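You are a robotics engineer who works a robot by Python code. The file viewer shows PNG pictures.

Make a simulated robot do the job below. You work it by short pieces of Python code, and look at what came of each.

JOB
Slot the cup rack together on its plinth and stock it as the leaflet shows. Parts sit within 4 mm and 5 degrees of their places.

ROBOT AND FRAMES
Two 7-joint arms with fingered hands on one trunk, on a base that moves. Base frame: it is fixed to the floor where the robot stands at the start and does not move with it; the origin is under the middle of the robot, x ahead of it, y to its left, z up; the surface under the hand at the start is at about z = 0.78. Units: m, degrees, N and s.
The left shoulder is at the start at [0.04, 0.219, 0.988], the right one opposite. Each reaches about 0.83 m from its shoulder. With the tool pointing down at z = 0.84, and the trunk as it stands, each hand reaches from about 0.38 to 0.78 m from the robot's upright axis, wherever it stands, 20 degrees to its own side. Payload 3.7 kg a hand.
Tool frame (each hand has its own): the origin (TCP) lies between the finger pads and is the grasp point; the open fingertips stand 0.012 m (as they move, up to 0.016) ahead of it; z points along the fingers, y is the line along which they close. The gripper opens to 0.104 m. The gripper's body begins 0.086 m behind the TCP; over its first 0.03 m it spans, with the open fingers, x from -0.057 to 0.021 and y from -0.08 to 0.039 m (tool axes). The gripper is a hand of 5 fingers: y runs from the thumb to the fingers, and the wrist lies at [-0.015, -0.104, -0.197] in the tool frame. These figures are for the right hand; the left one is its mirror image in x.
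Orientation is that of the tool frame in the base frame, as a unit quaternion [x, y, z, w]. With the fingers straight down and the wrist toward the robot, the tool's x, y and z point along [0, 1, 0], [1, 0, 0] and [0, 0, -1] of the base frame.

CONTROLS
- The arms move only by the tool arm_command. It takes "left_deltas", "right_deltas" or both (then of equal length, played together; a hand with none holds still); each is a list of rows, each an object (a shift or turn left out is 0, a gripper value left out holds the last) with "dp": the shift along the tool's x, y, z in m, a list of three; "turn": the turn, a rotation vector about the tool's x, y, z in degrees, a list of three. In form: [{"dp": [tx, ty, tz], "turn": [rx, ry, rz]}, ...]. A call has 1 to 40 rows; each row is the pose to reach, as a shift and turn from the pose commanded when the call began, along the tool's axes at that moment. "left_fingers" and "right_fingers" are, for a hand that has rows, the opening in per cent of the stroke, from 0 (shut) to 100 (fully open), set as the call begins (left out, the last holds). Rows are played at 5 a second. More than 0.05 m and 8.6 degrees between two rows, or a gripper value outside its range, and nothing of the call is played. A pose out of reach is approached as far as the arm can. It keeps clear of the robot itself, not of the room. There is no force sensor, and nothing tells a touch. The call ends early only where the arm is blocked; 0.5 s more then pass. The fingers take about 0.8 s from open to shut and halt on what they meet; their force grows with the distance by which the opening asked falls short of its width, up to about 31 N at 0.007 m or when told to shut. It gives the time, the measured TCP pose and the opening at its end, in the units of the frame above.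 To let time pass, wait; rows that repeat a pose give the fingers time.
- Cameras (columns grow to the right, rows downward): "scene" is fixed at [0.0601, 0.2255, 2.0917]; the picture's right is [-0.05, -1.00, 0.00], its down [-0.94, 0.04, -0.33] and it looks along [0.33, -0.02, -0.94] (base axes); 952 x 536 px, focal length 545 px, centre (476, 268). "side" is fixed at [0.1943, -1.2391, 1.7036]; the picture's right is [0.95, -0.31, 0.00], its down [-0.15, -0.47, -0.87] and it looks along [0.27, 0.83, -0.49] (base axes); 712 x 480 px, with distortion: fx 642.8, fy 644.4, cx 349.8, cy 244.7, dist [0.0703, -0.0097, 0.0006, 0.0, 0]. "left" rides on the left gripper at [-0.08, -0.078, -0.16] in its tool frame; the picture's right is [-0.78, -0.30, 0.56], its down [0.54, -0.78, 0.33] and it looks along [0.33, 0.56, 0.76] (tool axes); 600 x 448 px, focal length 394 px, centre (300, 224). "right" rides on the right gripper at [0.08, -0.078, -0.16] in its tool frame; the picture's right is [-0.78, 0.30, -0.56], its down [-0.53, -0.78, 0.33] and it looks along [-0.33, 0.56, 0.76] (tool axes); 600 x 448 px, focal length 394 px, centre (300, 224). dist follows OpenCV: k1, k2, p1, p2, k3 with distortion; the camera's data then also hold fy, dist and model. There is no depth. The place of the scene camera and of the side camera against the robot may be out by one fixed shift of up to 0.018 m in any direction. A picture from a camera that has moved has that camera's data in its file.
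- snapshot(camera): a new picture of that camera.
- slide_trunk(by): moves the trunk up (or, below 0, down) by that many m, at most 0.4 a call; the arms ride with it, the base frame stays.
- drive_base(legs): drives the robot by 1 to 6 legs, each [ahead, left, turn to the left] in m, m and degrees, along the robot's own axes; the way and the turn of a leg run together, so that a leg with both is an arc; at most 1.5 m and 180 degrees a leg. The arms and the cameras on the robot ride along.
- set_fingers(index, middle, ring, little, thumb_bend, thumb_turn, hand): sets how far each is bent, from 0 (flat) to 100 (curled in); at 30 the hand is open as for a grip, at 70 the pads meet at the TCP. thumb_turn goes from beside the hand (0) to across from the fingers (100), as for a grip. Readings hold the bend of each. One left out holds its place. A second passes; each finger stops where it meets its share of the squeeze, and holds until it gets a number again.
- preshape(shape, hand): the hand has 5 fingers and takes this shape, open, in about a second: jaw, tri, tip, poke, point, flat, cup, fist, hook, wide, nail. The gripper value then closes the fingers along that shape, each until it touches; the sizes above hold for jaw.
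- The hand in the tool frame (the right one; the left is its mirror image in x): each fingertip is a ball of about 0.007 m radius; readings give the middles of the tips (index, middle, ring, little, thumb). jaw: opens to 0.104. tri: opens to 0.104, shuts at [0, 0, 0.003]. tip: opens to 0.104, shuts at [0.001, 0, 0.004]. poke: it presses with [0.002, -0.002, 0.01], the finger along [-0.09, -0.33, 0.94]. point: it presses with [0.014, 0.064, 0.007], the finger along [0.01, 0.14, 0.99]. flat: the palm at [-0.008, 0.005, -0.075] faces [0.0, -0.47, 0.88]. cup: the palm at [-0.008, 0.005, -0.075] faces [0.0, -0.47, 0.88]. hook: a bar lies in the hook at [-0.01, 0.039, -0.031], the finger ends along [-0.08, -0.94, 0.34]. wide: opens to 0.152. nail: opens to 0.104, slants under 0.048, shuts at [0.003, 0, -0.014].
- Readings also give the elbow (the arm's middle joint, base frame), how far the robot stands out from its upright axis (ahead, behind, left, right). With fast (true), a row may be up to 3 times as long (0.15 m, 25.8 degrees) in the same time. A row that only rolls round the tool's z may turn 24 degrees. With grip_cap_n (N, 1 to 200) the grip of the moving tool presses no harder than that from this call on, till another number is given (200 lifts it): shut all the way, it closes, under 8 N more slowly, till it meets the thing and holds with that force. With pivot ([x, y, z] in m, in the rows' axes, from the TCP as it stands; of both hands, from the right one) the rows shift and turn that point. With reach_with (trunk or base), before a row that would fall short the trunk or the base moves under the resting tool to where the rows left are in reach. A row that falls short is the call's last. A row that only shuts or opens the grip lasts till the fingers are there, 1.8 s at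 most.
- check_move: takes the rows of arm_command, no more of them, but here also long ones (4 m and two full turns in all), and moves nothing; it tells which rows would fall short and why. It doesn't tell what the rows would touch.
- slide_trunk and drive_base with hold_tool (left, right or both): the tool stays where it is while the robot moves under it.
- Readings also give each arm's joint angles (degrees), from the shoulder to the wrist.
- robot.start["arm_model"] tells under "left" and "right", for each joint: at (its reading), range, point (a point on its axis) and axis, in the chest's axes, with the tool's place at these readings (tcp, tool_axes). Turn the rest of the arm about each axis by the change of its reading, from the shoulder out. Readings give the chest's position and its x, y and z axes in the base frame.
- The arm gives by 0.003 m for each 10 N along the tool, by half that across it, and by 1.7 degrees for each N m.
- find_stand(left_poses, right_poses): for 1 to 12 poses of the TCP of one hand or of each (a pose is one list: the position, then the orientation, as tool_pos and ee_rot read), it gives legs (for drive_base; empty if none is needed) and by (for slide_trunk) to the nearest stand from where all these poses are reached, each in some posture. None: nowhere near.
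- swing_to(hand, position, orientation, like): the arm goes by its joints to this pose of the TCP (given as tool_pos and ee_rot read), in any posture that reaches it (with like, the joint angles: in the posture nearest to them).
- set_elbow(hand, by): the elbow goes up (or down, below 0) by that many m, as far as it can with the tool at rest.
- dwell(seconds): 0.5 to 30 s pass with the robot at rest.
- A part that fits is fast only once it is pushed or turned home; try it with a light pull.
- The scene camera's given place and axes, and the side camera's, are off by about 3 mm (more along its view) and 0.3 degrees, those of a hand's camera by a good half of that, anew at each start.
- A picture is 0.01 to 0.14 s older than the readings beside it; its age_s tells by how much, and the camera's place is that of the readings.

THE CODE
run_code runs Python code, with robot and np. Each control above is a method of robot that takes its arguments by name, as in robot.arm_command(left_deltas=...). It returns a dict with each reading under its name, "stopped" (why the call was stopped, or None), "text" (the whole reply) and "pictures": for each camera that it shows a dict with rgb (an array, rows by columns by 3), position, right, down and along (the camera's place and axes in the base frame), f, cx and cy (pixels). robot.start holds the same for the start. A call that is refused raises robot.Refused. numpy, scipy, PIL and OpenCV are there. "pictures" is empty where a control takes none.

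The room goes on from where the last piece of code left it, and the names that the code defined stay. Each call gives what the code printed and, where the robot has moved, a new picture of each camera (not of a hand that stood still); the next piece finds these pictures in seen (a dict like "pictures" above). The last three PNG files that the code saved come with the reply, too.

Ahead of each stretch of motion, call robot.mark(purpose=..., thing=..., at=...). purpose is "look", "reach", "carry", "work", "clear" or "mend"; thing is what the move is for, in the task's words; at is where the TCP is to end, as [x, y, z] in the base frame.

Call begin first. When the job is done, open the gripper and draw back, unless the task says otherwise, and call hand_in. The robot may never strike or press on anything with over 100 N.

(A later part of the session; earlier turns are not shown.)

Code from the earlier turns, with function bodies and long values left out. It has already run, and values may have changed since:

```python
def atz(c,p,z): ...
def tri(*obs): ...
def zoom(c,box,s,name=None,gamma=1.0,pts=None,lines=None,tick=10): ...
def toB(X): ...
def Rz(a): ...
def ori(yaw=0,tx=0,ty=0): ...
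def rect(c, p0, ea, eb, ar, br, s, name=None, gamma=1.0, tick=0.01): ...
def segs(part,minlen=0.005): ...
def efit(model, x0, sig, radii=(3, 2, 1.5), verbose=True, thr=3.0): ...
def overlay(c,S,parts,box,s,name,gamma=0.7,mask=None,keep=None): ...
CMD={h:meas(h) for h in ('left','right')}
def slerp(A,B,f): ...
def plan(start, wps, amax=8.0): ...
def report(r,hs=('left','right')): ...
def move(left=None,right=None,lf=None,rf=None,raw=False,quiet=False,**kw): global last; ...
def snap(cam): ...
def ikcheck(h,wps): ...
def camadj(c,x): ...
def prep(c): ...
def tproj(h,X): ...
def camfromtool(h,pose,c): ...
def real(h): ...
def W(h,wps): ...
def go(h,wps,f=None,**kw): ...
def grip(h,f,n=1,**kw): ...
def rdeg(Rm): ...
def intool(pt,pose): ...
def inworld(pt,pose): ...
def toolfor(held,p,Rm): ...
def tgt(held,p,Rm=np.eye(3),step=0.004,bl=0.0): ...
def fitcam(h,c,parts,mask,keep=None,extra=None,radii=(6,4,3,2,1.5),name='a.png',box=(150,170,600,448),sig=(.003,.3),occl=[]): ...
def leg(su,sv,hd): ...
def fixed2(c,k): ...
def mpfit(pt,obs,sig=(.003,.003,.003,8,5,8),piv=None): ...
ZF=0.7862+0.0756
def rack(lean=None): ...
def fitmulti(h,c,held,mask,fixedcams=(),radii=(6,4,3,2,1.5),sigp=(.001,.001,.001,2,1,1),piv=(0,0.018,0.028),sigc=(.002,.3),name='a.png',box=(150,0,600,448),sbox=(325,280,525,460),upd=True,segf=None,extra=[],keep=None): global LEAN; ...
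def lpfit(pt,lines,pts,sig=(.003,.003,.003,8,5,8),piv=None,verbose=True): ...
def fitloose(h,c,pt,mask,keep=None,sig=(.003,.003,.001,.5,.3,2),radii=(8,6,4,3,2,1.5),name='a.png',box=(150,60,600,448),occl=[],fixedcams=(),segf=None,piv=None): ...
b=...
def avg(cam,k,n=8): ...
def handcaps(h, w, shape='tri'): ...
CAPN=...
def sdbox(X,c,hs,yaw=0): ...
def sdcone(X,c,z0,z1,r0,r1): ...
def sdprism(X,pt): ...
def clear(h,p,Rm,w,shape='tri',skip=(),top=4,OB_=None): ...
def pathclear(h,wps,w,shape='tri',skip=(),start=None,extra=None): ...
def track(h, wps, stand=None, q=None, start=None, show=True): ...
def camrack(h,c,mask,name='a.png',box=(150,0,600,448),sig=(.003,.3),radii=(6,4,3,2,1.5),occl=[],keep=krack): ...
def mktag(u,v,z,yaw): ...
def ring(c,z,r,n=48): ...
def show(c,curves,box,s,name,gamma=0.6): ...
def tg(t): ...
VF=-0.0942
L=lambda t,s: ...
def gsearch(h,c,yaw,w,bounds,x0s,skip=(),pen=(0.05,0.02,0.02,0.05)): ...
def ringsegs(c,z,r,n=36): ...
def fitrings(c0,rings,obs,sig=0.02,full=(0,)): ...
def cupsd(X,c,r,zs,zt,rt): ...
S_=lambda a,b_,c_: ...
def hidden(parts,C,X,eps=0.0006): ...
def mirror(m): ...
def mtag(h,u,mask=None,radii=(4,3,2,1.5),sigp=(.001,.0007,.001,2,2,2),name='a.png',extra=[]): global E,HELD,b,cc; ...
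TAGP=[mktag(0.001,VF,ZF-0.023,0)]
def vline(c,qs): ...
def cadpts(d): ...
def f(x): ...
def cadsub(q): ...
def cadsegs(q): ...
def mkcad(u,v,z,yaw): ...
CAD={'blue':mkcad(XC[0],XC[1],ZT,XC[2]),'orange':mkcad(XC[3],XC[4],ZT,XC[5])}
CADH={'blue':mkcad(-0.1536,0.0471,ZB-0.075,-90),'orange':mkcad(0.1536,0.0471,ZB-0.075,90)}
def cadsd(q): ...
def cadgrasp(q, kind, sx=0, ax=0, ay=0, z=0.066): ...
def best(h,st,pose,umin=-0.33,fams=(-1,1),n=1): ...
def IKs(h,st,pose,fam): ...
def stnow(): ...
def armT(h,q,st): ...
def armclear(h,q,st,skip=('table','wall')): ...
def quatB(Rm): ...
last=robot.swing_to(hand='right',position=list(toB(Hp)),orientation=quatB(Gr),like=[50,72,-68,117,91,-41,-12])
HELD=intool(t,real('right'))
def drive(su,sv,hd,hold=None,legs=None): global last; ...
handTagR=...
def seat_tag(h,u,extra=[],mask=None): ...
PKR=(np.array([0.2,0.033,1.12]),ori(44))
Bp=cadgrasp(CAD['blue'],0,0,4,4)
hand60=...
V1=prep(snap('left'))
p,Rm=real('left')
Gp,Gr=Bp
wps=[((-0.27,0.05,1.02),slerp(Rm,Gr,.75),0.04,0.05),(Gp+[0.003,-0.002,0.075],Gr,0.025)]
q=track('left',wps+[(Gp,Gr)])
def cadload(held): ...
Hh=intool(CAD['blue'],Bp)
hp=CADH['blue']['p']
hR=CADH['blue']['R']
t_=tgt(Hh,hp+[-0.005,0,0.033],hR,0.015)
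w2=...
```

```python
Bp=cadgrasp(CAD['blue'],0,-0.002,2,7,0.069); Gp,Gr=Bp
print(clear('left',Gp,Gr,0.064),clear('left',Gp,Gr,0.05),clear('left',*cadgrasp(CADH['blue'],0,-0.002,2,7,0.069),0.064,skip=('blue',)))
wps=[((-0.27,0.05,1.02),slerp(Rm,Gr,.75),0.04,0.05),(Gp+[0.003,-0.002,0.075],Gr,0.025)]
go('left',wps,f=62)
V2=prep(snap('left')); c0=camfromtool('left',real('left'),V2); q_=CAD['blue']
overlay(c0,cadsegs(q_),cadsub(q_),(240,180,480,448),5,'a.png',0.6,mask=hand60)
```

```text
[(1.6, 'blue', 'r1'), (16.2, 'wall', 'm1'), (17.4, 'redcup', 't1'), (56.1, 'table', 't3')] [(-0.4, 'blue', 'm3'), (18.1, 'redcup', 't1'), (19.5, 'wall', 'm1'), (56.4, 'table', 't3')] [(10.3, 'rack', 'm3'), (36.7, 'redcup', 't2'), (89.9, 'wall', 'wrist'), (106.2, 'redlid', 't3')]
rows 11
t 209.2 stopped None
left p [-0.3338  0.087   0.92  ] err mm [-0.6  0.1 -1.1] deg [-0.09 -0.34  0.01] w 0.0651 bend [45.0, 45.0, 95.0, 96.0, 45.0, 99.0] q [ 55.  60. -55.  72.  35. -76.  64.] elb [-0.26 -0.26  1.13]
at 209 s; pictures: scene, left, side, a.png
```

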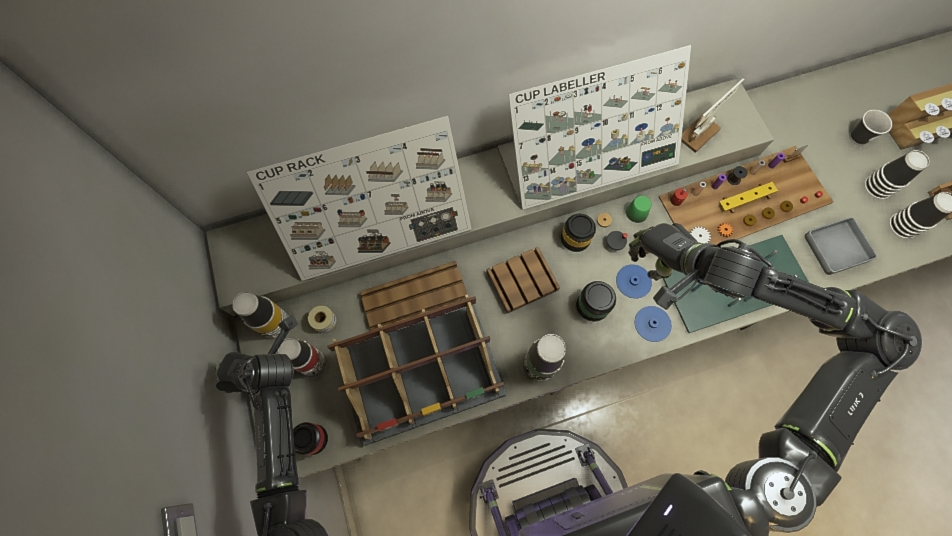

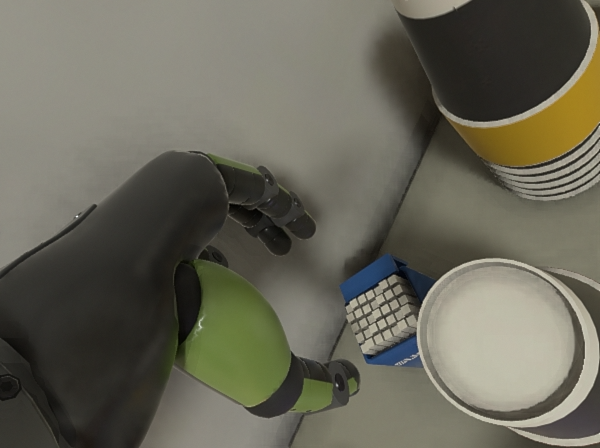

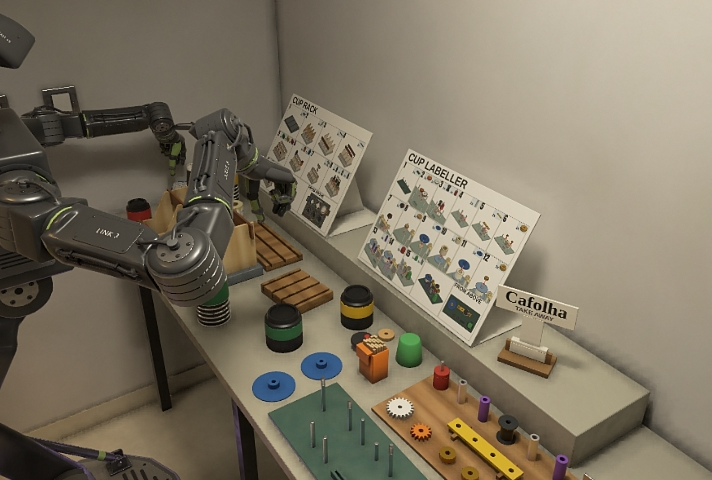

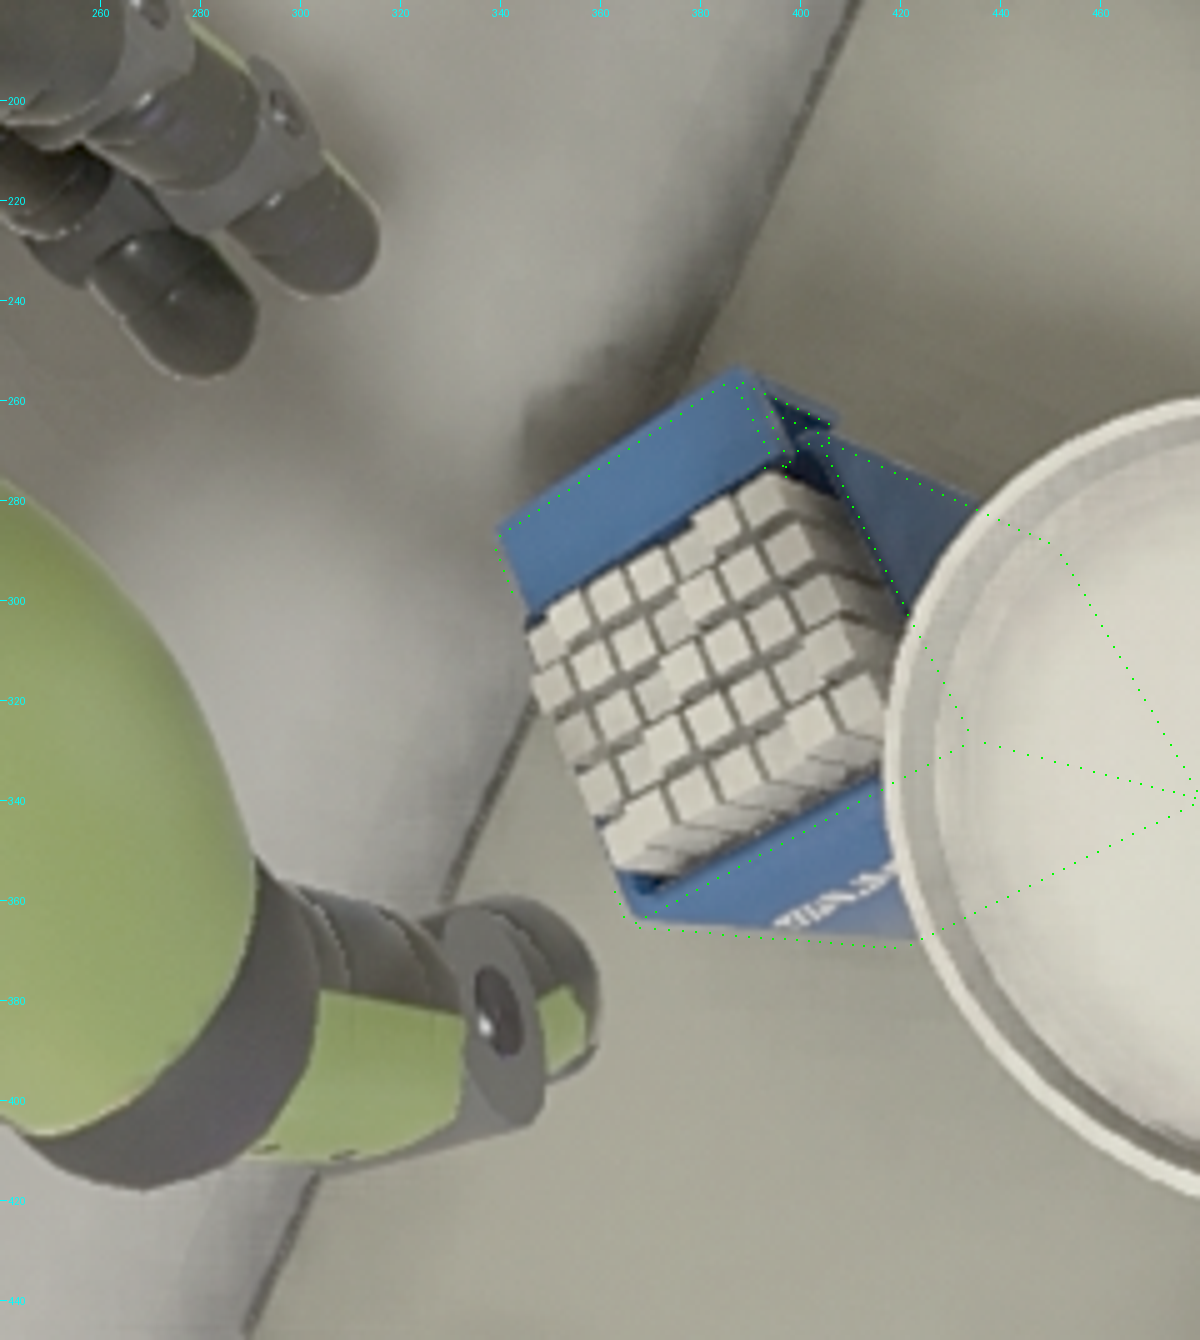

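```python
import inspect
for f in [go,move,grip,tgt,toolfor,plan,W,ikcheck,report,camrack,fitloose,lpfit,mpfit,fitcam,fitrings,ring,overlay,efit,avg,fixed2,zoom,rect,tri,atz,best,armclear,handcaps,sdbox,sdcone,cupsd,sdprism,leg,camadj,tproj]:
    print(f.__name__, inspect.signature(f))
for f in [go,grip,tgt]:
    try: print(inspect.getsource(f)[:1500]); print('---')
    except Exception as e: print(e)
c=snap('left')
show(c,[s for s in cadsegs(CAD['blue'])],(0,0,600,448),2,'a.png')
```

```text
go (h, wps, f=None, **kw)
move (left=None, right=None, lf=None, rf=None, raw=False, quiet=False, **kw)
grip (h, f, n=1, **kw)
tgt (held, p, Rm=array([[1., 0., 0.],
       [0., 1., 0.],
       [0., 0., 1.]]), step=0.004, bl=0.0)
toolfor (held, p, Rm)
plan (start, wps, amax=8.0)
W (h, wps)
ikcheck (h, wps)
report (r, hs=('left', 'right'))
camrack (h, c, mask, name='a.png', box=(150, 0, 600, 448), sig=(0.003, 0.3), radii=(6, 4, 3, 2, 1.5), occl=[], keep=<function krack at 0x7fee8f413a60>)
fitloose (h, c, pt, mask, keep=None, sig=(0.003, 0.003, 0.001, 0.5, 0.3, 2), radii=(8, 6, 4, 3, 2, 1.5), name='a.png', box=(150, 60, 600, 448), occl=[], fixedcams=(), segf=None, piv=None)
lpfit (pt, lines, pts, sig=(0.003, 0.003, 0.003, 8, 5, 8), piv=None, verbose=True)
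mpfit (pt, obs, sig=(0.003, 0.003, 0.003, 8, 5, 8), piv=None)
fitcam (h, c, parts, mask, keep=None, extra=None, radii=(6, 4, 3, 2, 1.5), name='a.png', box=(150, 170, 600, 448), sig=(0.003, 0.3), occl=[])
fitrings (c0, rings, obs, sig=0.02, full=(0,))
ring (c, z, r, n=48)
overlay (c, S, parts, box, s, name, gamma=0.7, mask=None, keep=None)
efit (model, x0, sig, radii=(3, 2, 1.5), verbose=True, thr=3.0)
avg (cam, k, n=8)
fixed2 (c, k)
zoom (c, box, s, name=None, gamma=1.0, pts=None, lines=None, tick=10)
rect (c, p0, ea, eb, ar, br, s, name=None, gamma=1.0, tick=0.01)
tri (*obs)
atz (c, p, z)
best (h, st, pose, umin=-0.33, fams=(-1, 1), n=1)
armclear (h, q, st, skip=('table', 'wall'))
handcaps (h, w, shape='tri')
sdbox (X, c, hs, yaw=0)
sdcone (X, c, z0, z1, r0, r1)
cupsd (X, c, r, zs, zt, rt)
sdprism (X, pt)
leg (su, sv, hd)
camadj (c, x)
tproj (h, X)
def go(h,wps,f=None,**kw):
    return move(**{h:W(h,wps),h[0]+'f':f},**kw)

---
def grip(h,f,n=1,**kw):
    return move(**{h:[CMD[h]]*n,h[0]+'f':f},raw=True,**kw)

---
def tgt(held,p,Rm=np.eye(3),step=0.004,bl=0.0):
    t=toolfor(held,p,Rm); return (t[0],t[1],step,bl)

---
at 209 s; pictures: a.png
```

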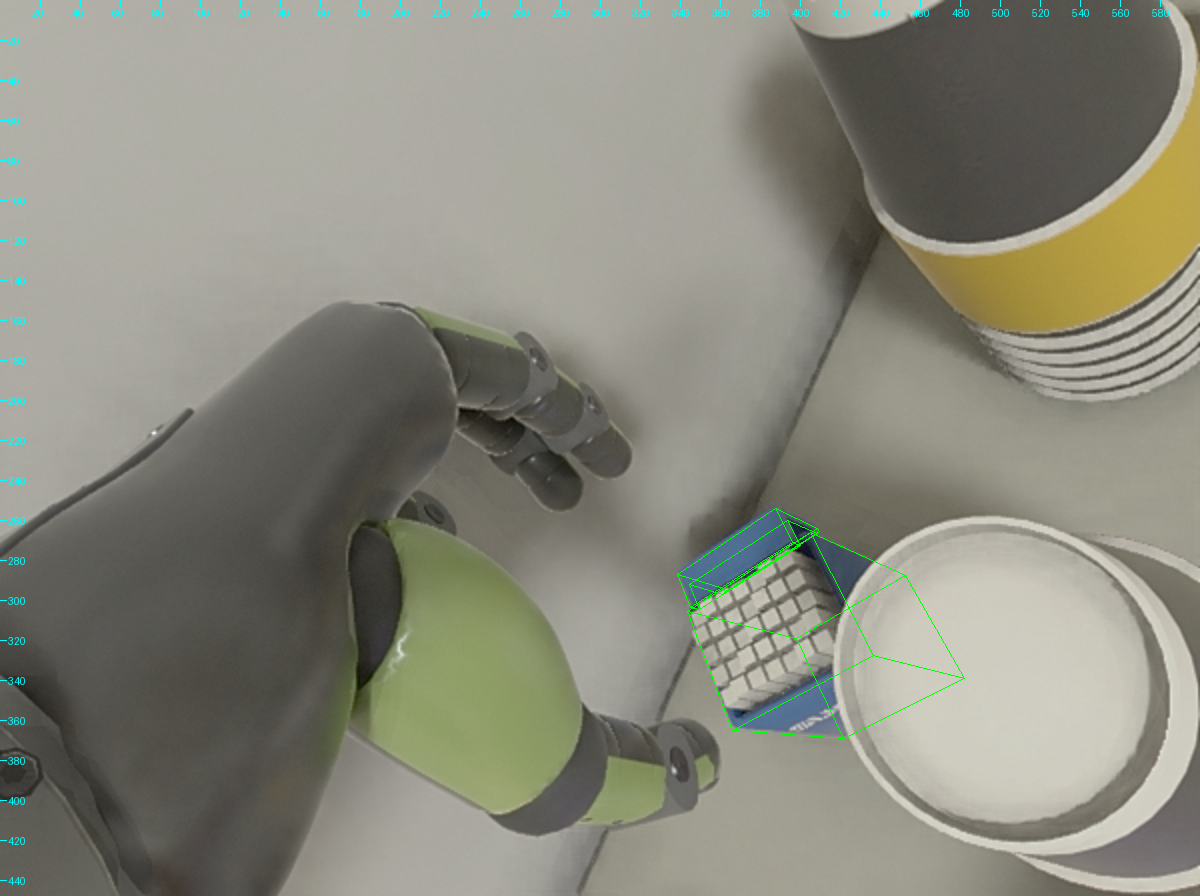

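```python
Gp,Gr=Bp
print(Gp,real('left'))
pathclear('left',[(Gp,Gr,0.015,0)],62)
print(clear('left',Gp,Gr,62,top=8))
print(CAPN)
track('left',[(Gp,Gr,0.015,0)])
print({k:(v if not hasattr(v,'shape') or v.size<10 else '...') for k,v in last.items() if k not in('text','pictures')})
```

```text
[-0.3339  0.0884  0.8485] (array([-0.3309,  0.0864,  0.9235]), array([[-0.5805, -0.8081, -0.0997],
       [-0.8051,  0.5879, -0.0782],
       [ 0.1218,  0.0349, -0.9919]]))
6 rows [(-25310.4, 'wall', 'm3', 5), (1.6, 'blue', 'r1', 5), (18.3, 'redcup', 'wrist', 5), (60.5, 'rack', 'cam', 5), (74.5, 'yelcup', 'palm', 5), (89.3, 'table', 'r1', 5)]
[(-25310.4, 'wall', 'm3'), (1.6, 'blue', 'r1'), (18.3, 'redcup', 'wrist'), (60.5, 'rack', 'cam'), (74.5, 'yelcup', 'palm'), (89.3, 'table', 'r1'), (97.0, 'redlid', 'wrist'), (153.7, 'roll', 't1')]
['i1', 'i2', 'i3', 'm1', 'm2', 'm3', 'r1', 'r2', 'r3', 'l1', 'l2', 'l3', 't1', 't2', 't3', 'palm', 'palm', 'palm', 'wrist', 'cam', 'camarm']
left q [ 50.  55. -57.  64.  31. -67.  68.] err 0.0002 margin 40 elbow [-0.24 -0.26  1.1 ] min u -0.257 min z 1.104
{'stopped': None, 't': 209.2, 'left_tool_pos': [0.25, 0.69, 0.92], 'left_ee_rot': [0.169, 0.984, 0.025, -0.056], 'left_gripper_width': 0.0651, 'left_shape': 'tri', 'left_bend': [45.0, 45.0, 95.0, 96.0, 45.0, 99.0], 'left_fingertips': [[-0.0074, 0.039, 0.004], [0.0089, 0.0397, 0.0037], [0.0252, -0.0062, -0.0542], [0.0362, -0.0097, -0.0622], [-0.0001, -0.04, 0.0025]], 'left_joint angles': [55.1, 59.7, -55.2, 72.4, 35.1, -76.3, 64.5], 'left_elbow': [-0.0648, 0.5151, 1.1306], 'right_tool_pos': [0.3915, -0.1068, 1.1212], 'right_ee_rot': [0.527, 0.85, 0.0, -0.001], 'right_gripper_width': 0.0246, 'right_shape': 'tri', 'right_bend': [60.0, 60.0, 95.0, 96.0, 61.0, 100.0], 'right_fingertips': [[0.0096, 0.0202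, 0.0045], [-0.0091, 0.02, 0.0039], [-0.0249, -0.0075, -0.0558], [-0.0358, -0.0083, -0.0625], [-0.0013, -0.0212, 0.0028]], 'right_joint angles': [85.8, 66.0, -64.1, 122.8, 73.9, -83.4, 45.4], 'right_elbow': [0.2132, -0.4274, 1.2166], "left joints allow a turn about the tool's z of": [90.0, -60.0], 'trunk travel left (down, up)': [-0.459, 0.012], 'robot x, y, heading': [-0.1097, 0.002, 16.6], 'stands out': [0.594, 0.299, 0.623, 0.573], 'chest position': [-0.1076, -0.0007, 1.2209], 'chest axes': [[0.9582, 0.286, -0.0023], [-0.286, 0.9582, -0.0006], [0.002, 0.0013, 1.0]]}
at 209 s; pictures: none, as the robot has not moved
```

```python
pathclear('left',[(Gp,Gr,0.015,0)],0.065)
print(clear('left',Gp,Gr,0.065,top=8))
print(clear('left',Gp,Gr,0.05,top=8))
```

```text
6 rows [(1.6, 'blue', 'r1', 5), (16.0, 'wall', 'm1', 5), (17.3, 'redcup', 't1', 5), (56.1, 'table', 't3', 5), (60.5, 'rack', 'cam', 5), (72.3, 'yelcup', 'i1', 5)]
[(1.6, 'blue', 'r1'), (16.0, 'wall', 'm1'), (17.3, 'redcup', 't1'), (56.1, 'table', 't3'), (60.5, 'rack', 'cam'), (72.3, 'yelcup', 'i1'), (83.2, 'redlid', 't2'), (137.8, 'roll', 't2')]
[(-0.4, 'blue', 'm3'), (18.1, 'redcup', 't1'), (19.5, 'wall', 'm1'), (56.4, 'table', 't3'), (60.5, 'rack', 'cam'), (72.9, 'yelcup', 'i1'), (87.6, 'redlid', 't2'), (138.3, 'roll', 't2')]
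at 209 s; pictures: none, as the robot has not moved
```

```python
CAD['blue']['p']=CAD['blue']['p']+CAD['blue']['R']@np.array([0,0.001,0])
Gp,Gr=cadgrasp(CAD['blue'],0,-0.002,2,7,0.069)
robot.mark(purpose='reach',thing='blue sugar caddy',at=list(map(float,toB(Gp))))
go('left',[(Gp,Gr,0.018,0)])
c=snap('left'); c0=camfromtool('left',real('left'),c)
show(c0,[s for s in cadsegs(CAD['blue'])],(200,100,560,448),3,'a.png')
```

```text
rows 5
t 211.1 stopped None
left p [-0.3371  0.0904  0.8467] err mm [-0.2  0.9  0.6] deg [-0.09 -0.34  0.01] w 0.0651 bend [45.0, 45.0, 95.0, 96.0, 45.0, 99.0] q [ 50.  55. -56.  64.  31. -67.  67.] elb [-0.24 -0.26  1.1 ]
at 211 s; pictures: scene, left, side, a.png
```

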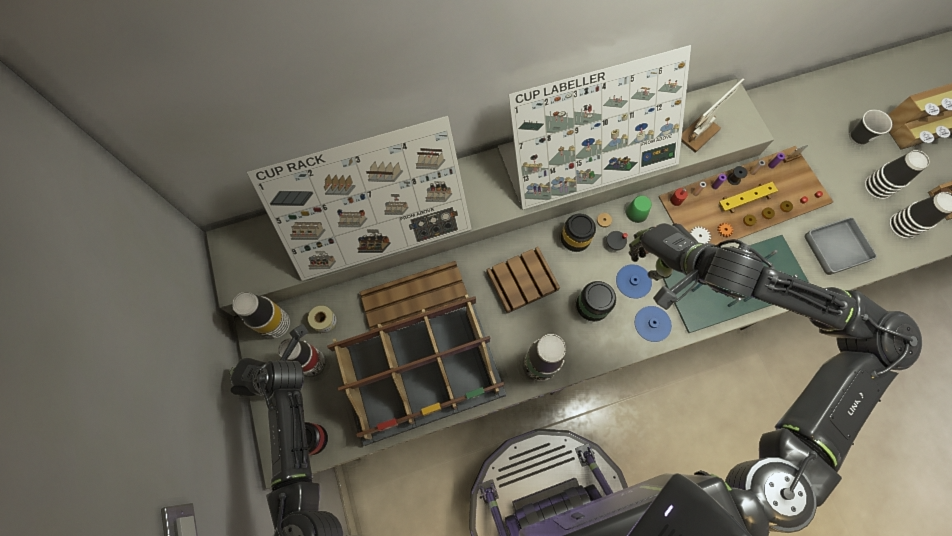

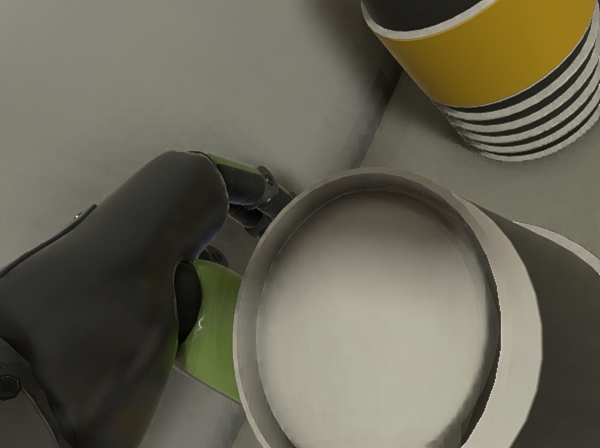

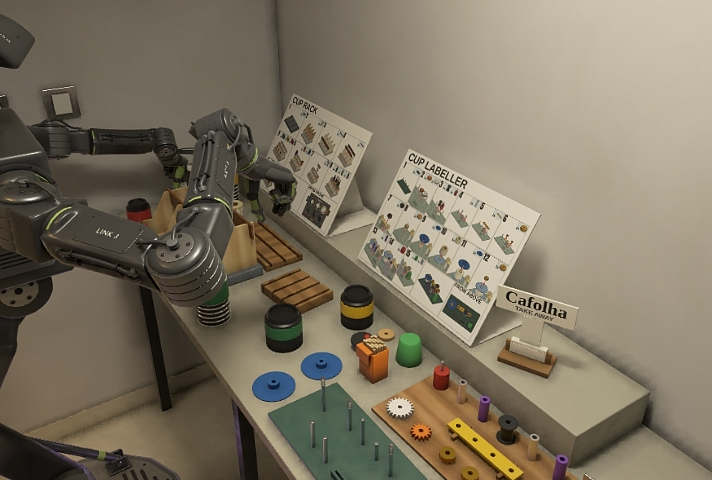

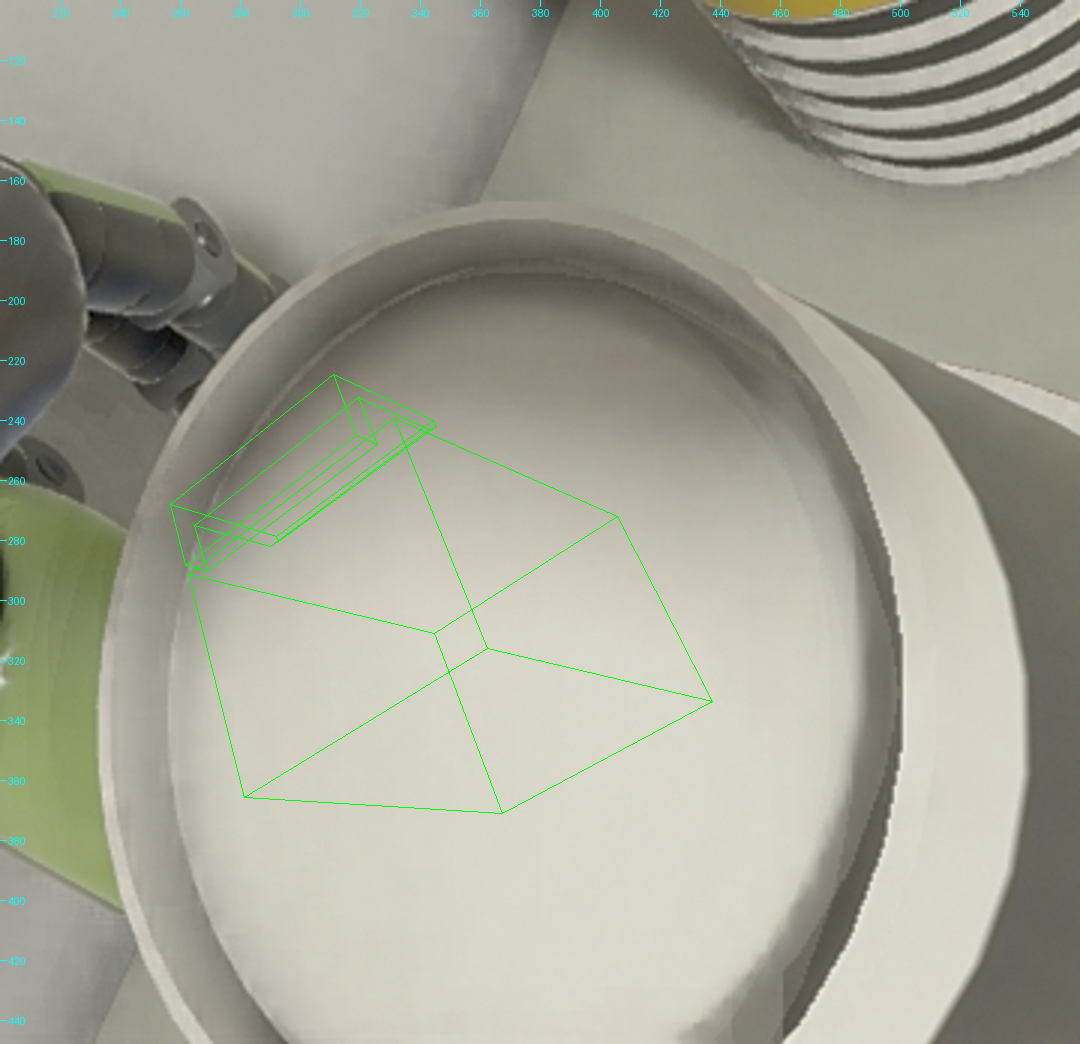

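```python
grip('left',0,1,grip_cap_n=12)
print(last['left_fingertips'])
```

```text
rows 1
t 212.4 stopped None
left p [-0.3372  0.0901  0.8472] err mm [-0.3  0.6  1.1] deg [-0.09 -0.34  0.01] w 0.0484 bend [53.0, 53.0, 95.0, 97.0, 50.0, 100.0] q [ 50.  55. -56.  64.  31. -67.  67.] elb [-0.24 -0.26  1.1 ]
[[-0.009, 0.0305, 0.0047], [0.0093, 0.0301, 0.003], [0.0243, -0.0071, -0.0557], [0.0357, -0.0081, -0.0622], [0.0006, -0.034, 0.0034]]
at 212 s; pictures: scene, left, side
```

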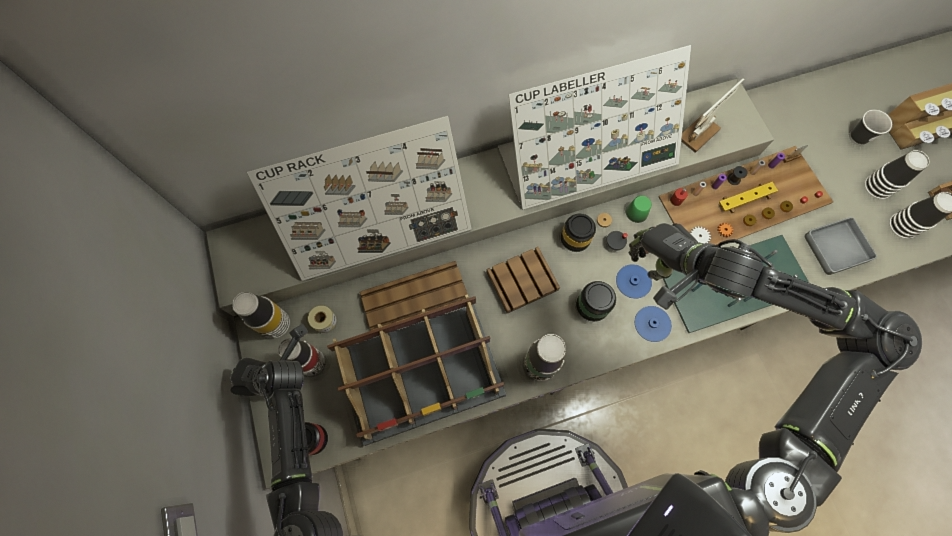

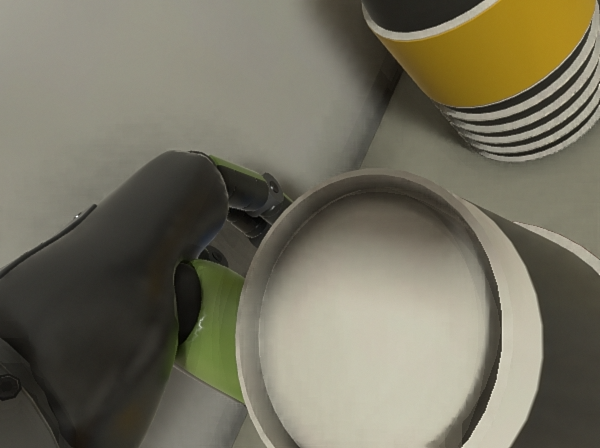

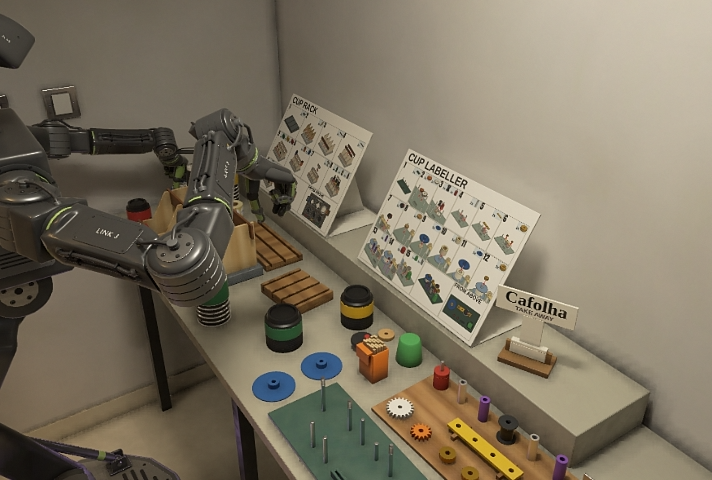

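```python
HELD=intool(CAD['blue'],real('left'))
HELD['p']=HELD['p']+np.array([0,-0.0015,0])
print(HELD)
t_=tgt(HELD,CADH['blue']['p']+[-0.005,0,0.036],CADH['blue']['R'],0.015)
wps=[(Gp+[0,0,.03],Gr,.012,0),(Gp+[.006,-.01,.13],Gr,.035,.04),((-0.27,0.04,1.03),Rz(-65)@Gr,.04,.05),(t_[0]+[-.004,0,.07],t_[1],.03,.02),t_]
pathclear('left',wps,0.05,skip=('blue',),extra=cadload(HELD))
track('left',wps)
ikcheck('left',wps)
```

```text
{'R': array([[-0.9925, -0.0043,  0.1218],
       [ 0.    ,  0.9994,  0.0349],
       [-0.1219,  0.0346, -0.9919]]), 'p': array([-0.0105,  0.0111,  0.0687]), 'sub': <function cadsub at 0x7fee8f474ae0>}
28 rows [(5.1, 'load-table', '', 0), (5.6, 'load-rack', '', 27), (18.7, 'wall', 'm1', 0), (19.8, 'rack', 'i3', 27), (20.1, 'redcup', 't1', 0), (21.9, 'load-redcup', '', 4)]
left q [ 58.  58. -48.  63. 108. -89. -93.] err 0.0002 margin 20 elbow [-0.25 -0.25  1.14] min u -0.305 min z 1.107
left 28 every row is in reach
at 212 s; pictures: scene, side
```

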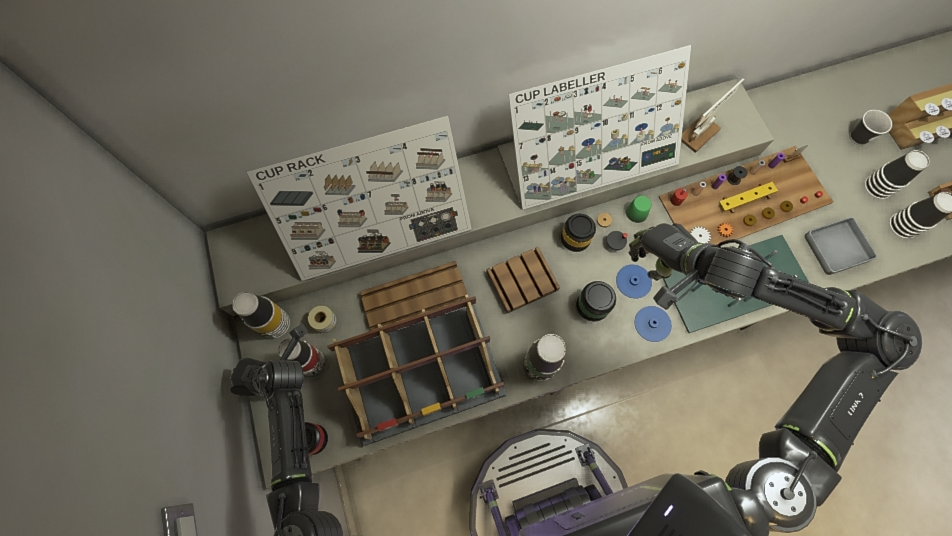

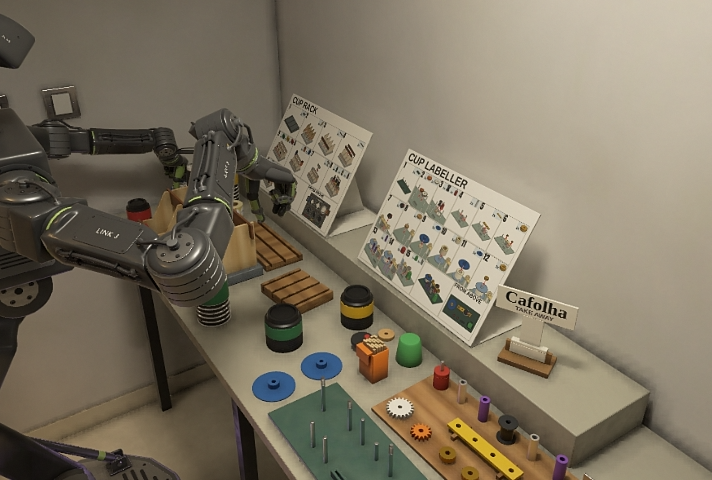

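```python
robot.mark(purpose='carry',thing='blue sugar caddy',at=list(map(float,toB(toolfor(HELD,CADH['blue']['p'],CADH['blue']['R'])[0]))))
go('left',wps)
c=snap('left'); c0=camfromtool('left',real('left'),c)
b=inworld(HELD,real('left'))
show(c0,[s for s in cadsegs(b)]+[s for p in rack() for s in segs(p)],(200,100,600,448),3,'a.png')
zoom(c,(200,100,600,448),3,'b.png',0.6,tick=20)
```

```text
rows 28
t 218.4 stopped None
left p [-0.1749  0.0488  0.9594] err mm [-0.6 -0.8  0.6] deg [-0.23 -0.28  0.02] w 0.0451 bend [53.0, 53.0, 100.0, 100.0, 53.0, 100.0] q [ 59.  58. -49.  62. 109. -89. -94.] elb [-0.25 -0.25  1.14]
at 218 s; pictures: scene, left, side, a.png, b.png
```

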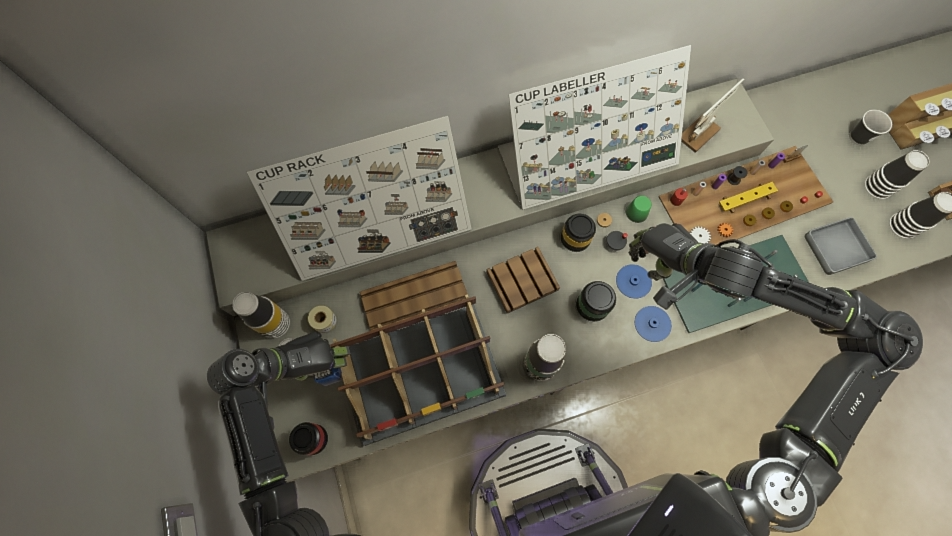

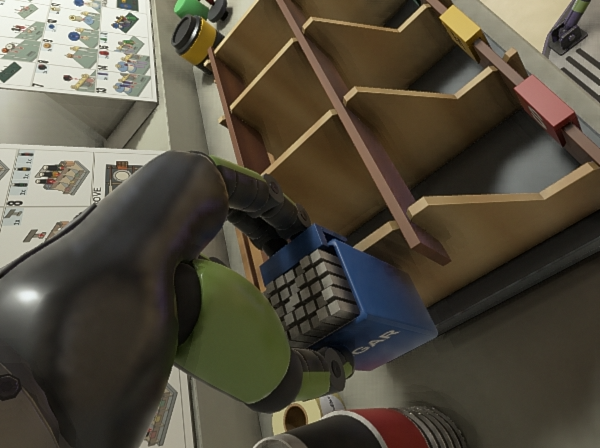

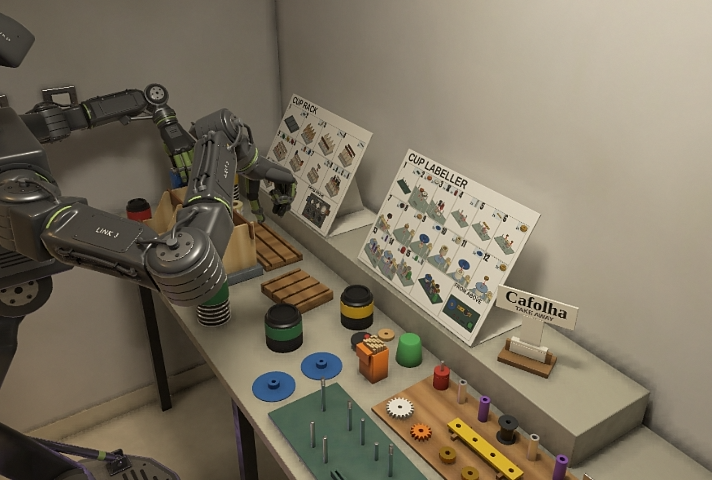

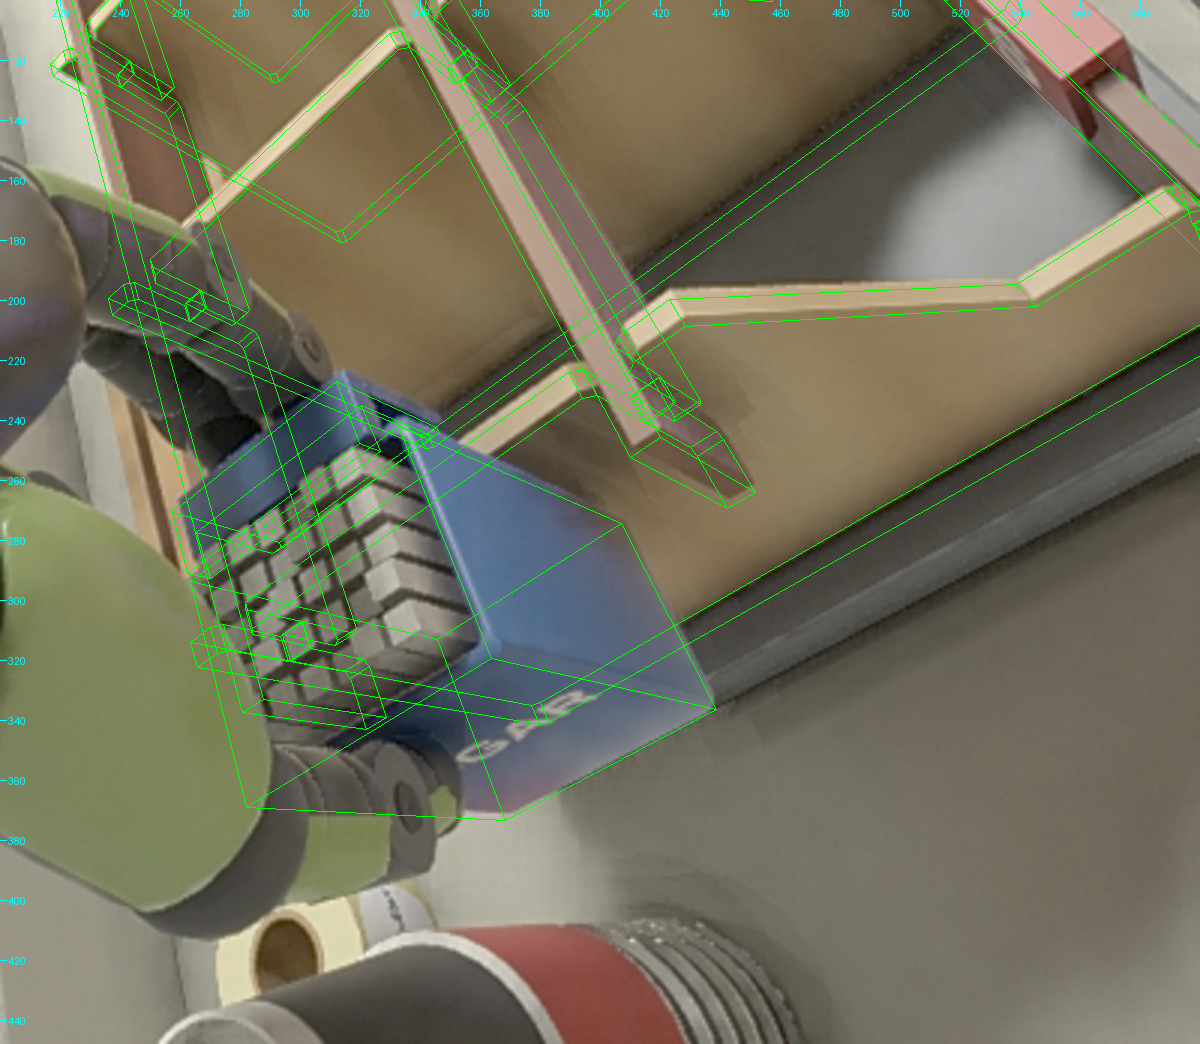

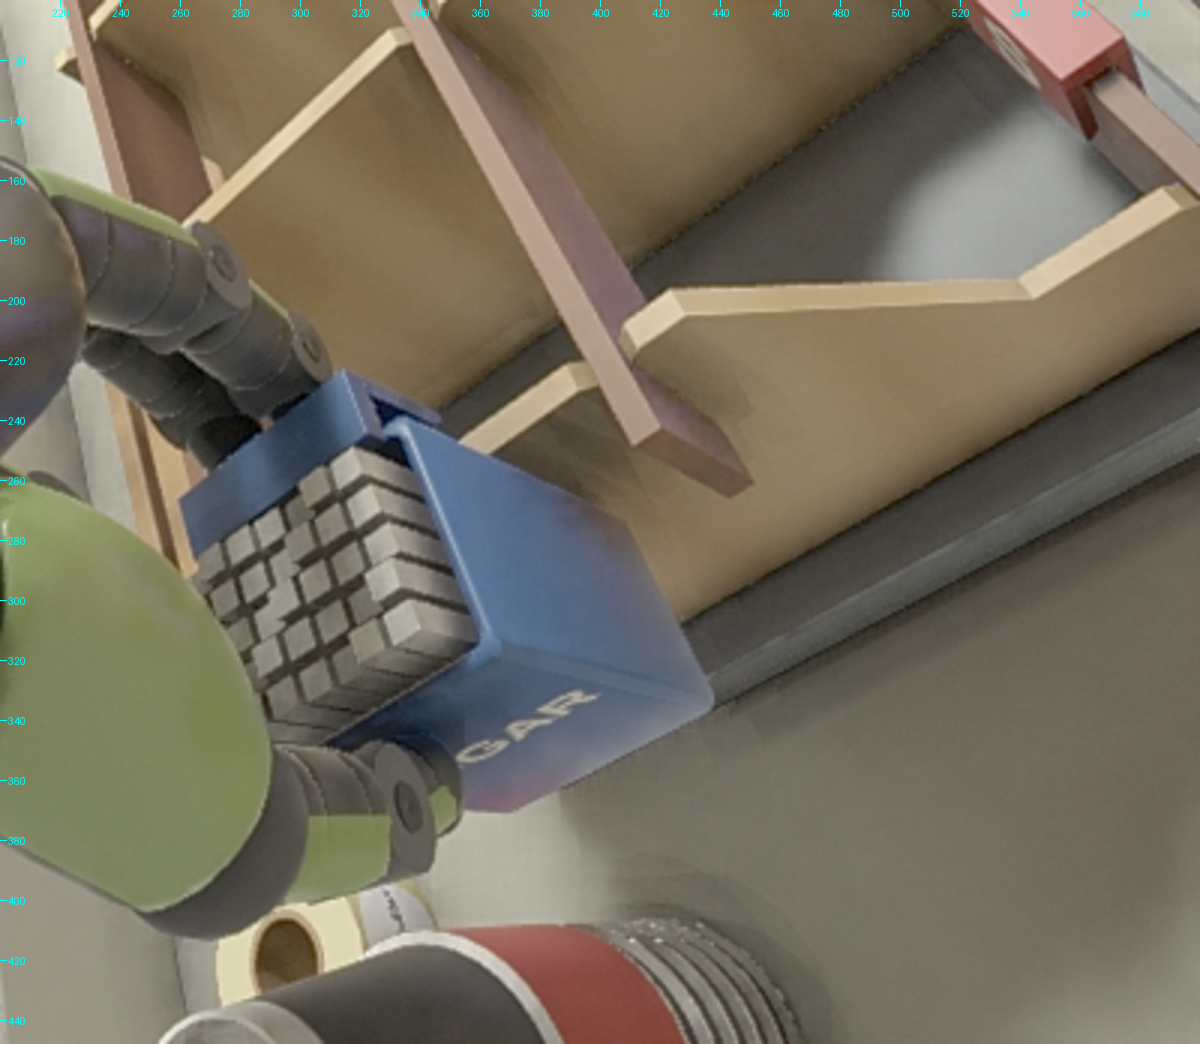

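```python
print(last['left_fingertips'])
print(hand60)
handCad=[np.array([[0,448],[0,255],[165,146],[210,148],[275,172],[312,212],[311,224],[262,262],[258,285],[292,345],[335,344],[358,362],[356,380],[346,396],[300,404],[262,415],[175,372],[140,448]],float)]
HB,b,cc=fitmulti('left',c,HELD,handCad,segf=cadsegs,sigp=(.002,.002,.002,2,2,2),piv=(0,-0.015,0.069),extra=list(TAGP.values()) if isinstance(TAGP,dict) else TAGP,box=(200,100,600,448))
print(b['p']-CADH['blue']['p'], rdeg(b['R']@CADH['blue']['R'].T) if callable(rdeg) else '')
```

```text
[[-0.0081, 0.0293, 0.0045], [0.0086, 0.0293, 0.004], [0.0246, -0.0047, -0.0658], [0.0372, -0.007, -0.0712], [-0.0002, -0.0328, 0.0029]]
[[(0, 250), (150, 140), (215, 135), (270, 160), (312, 205), (322, 235), (295, 262), (240, 265), (290, 340), (330, 352), (355, 355), (365, 380), (350, 408), (260, 422), (175, 365), (140, 448), (0, 448)]]
n,med [(1379, 0.23)]
slip [ 2.7 -0.5 -1.2] [-0.2   1.7  -0.74] sd cam [0.2 0.1 0.2] sd rot [0.1  0.1  0.17] lean [-0.01  0.1   0.09  0.02]
off left [0.  0.4 3.1] [-0.24 -0.15  0.16]
[-0.0064 -0.0002  0.0351] [-0.35  1.56 -0.7 ]
at 218 s; pictures: a.png
```

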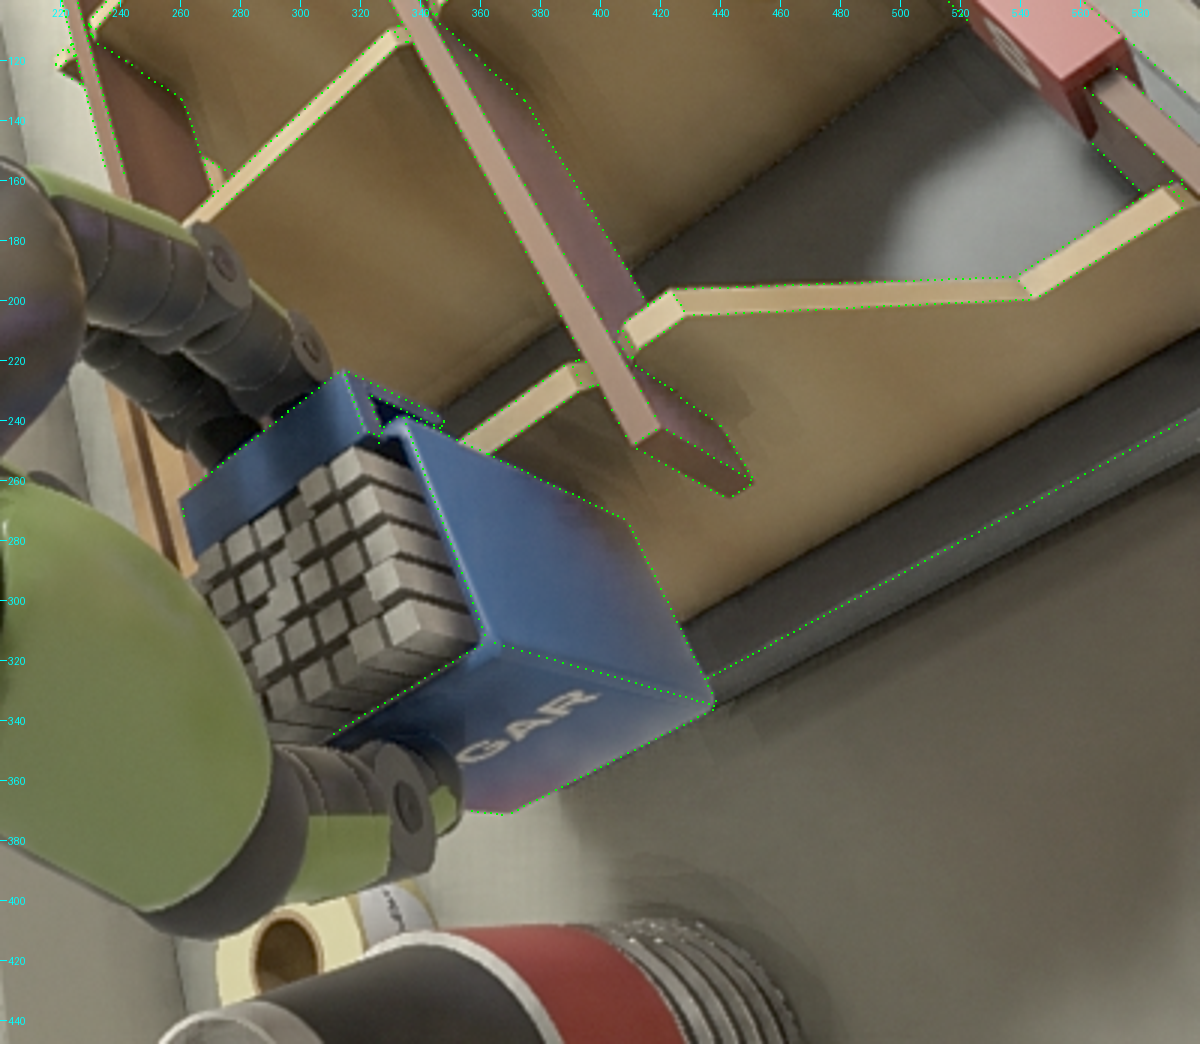

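```python
for s_ in cadsub(CADH['blue']):
    S=segs(s_).reshape(-1,3); print(np.round(S.min(0),4),np.round(S.max(0),4), {k:v for k,v in s_.items() if k not in('R','p')})
for p in rack():
    S=segs(p).reshape(-1,3); print(np.round(S.min(0),4),np.round(S.max(0),4))
```

```text
[-0.1936  0.0226  0.8562] [-0.1536  0.0716  0.9307] {'poly': array([[-0.04  ,  0.    ],
       [ 0.    ,  0.    ],
       [ 0.    ,  0.0745],
       [-0.04  ,  0.0745]]), 't': 0.049}
[-0.1556  0.0271  0.9082] [-0.1433  0.0671  0.936 ] {'poly': array([[-0.002 ,  0.0745],
       [ 0.0072,  0.075 ],
       [ 0.0072,  0.055 ],
       [ 0.009 ,  0.052 ],
       [ 0.0103,  0.052 ],
       [ 0.0103,  0.0798],
       [-0.002 ,  0.0798]]), 't': 0.04}
[-0.1906  0.0276  0.9307] [-0.1576  0.0666  0.9482] {'poly': array([[-0.037 ,  0.0745],
       [-0.004 ,  0.0745],
       [-0.004 ,  0.092 ],
       [-0.037 ,  0.092 ]]), 't': 0.039}
[-0.153  -0.1059  0.7902] [-0.147   0.1059  0.9315]
[-0.053  -0.1059  0.7899] [-0.0468  0.1059  0.9312]
[ 0.047  -0.1059  0.7899] [0.0532 0.1059 0.9312]
[ 0.147  -0.1059  0.7899] [0.1531 0.1059 0.9312]
[-0.1672 -0.0972  0.8208] [ 0.1672 -0.0912  0.8608]
[-0.1672 -0.003   0.8912] [0.1672 0.003  0.9312]
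[-0.1672  0.0912  0.8912] [0.1672 0.0972 0.9312]
at 218 s; pictures: none, as the robot has not moved
```

```python
HELD=HB
def mcad(h,key,held,mask,box=(200,100,600,448),**kw):
    c=snap(h)
    hb,b,cc=fitmulti(h,c,held,mask,segf=cadsegs,sigp=(.001,.001,.001,1.5,1.5,1.5),piv=(0,-0.015,0.069),extra=list(TAGP.values()) if isinstance(TAGP,dict) else TAGP,box=box,**kw)
    top=b['p']+b['R']@np.array([0,0,0.06])-(CADH[key]['p']+[0,0,0.06])
    print('origin',np.round((b['p']-CADH[key]['p'])*1000,1),'at lip',np.round(top*1000,1),'rot',rdeg(b['R']@CADH[key]['R'].T),'w',last[h+'_gripper_width'])
    return hb,b
go('left',[tgt(HELD,CADH['blue']['p']+[-0.0004,0,0.027],CADH['blue']['R'],0.005)])
HELD,b=mcad('left','blue',HELD,handCad)
```

```text
rows 2
t 219.2 stopped None
left p [-0.1707  0.0497  0.9517] err mm [-0.4  0.6  1.4] deg [-0.04  0.22  0.1 ] w 0.0451 bend [53.0, 53.0, 100.0, 100.0, 53.0, 100.0] q [ 57.  58. -48.  62. 110. -87. -94.] elb [-0.26 -0.26  1.14]
n,med [(1371, 0.23)]
slip [ 0.1  0.  -0.1] [-0.1   0.15 -0.15] sd cam [0.2 0.1 0.2] sd rot [0.11 0.09 0.17] lean [-0.03  0.09  0.07  0.04]
off left [-0.1  0.3  2.4] [-0.11  0.37  0.19]
origin [-1.3 -0.1 26. ] at lip [-0.6 -0.1 26. ] rot [ 0.02  0.68 -0.12] w 0.0451
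at 219 s; pictures: scene, left, side, a.png
```

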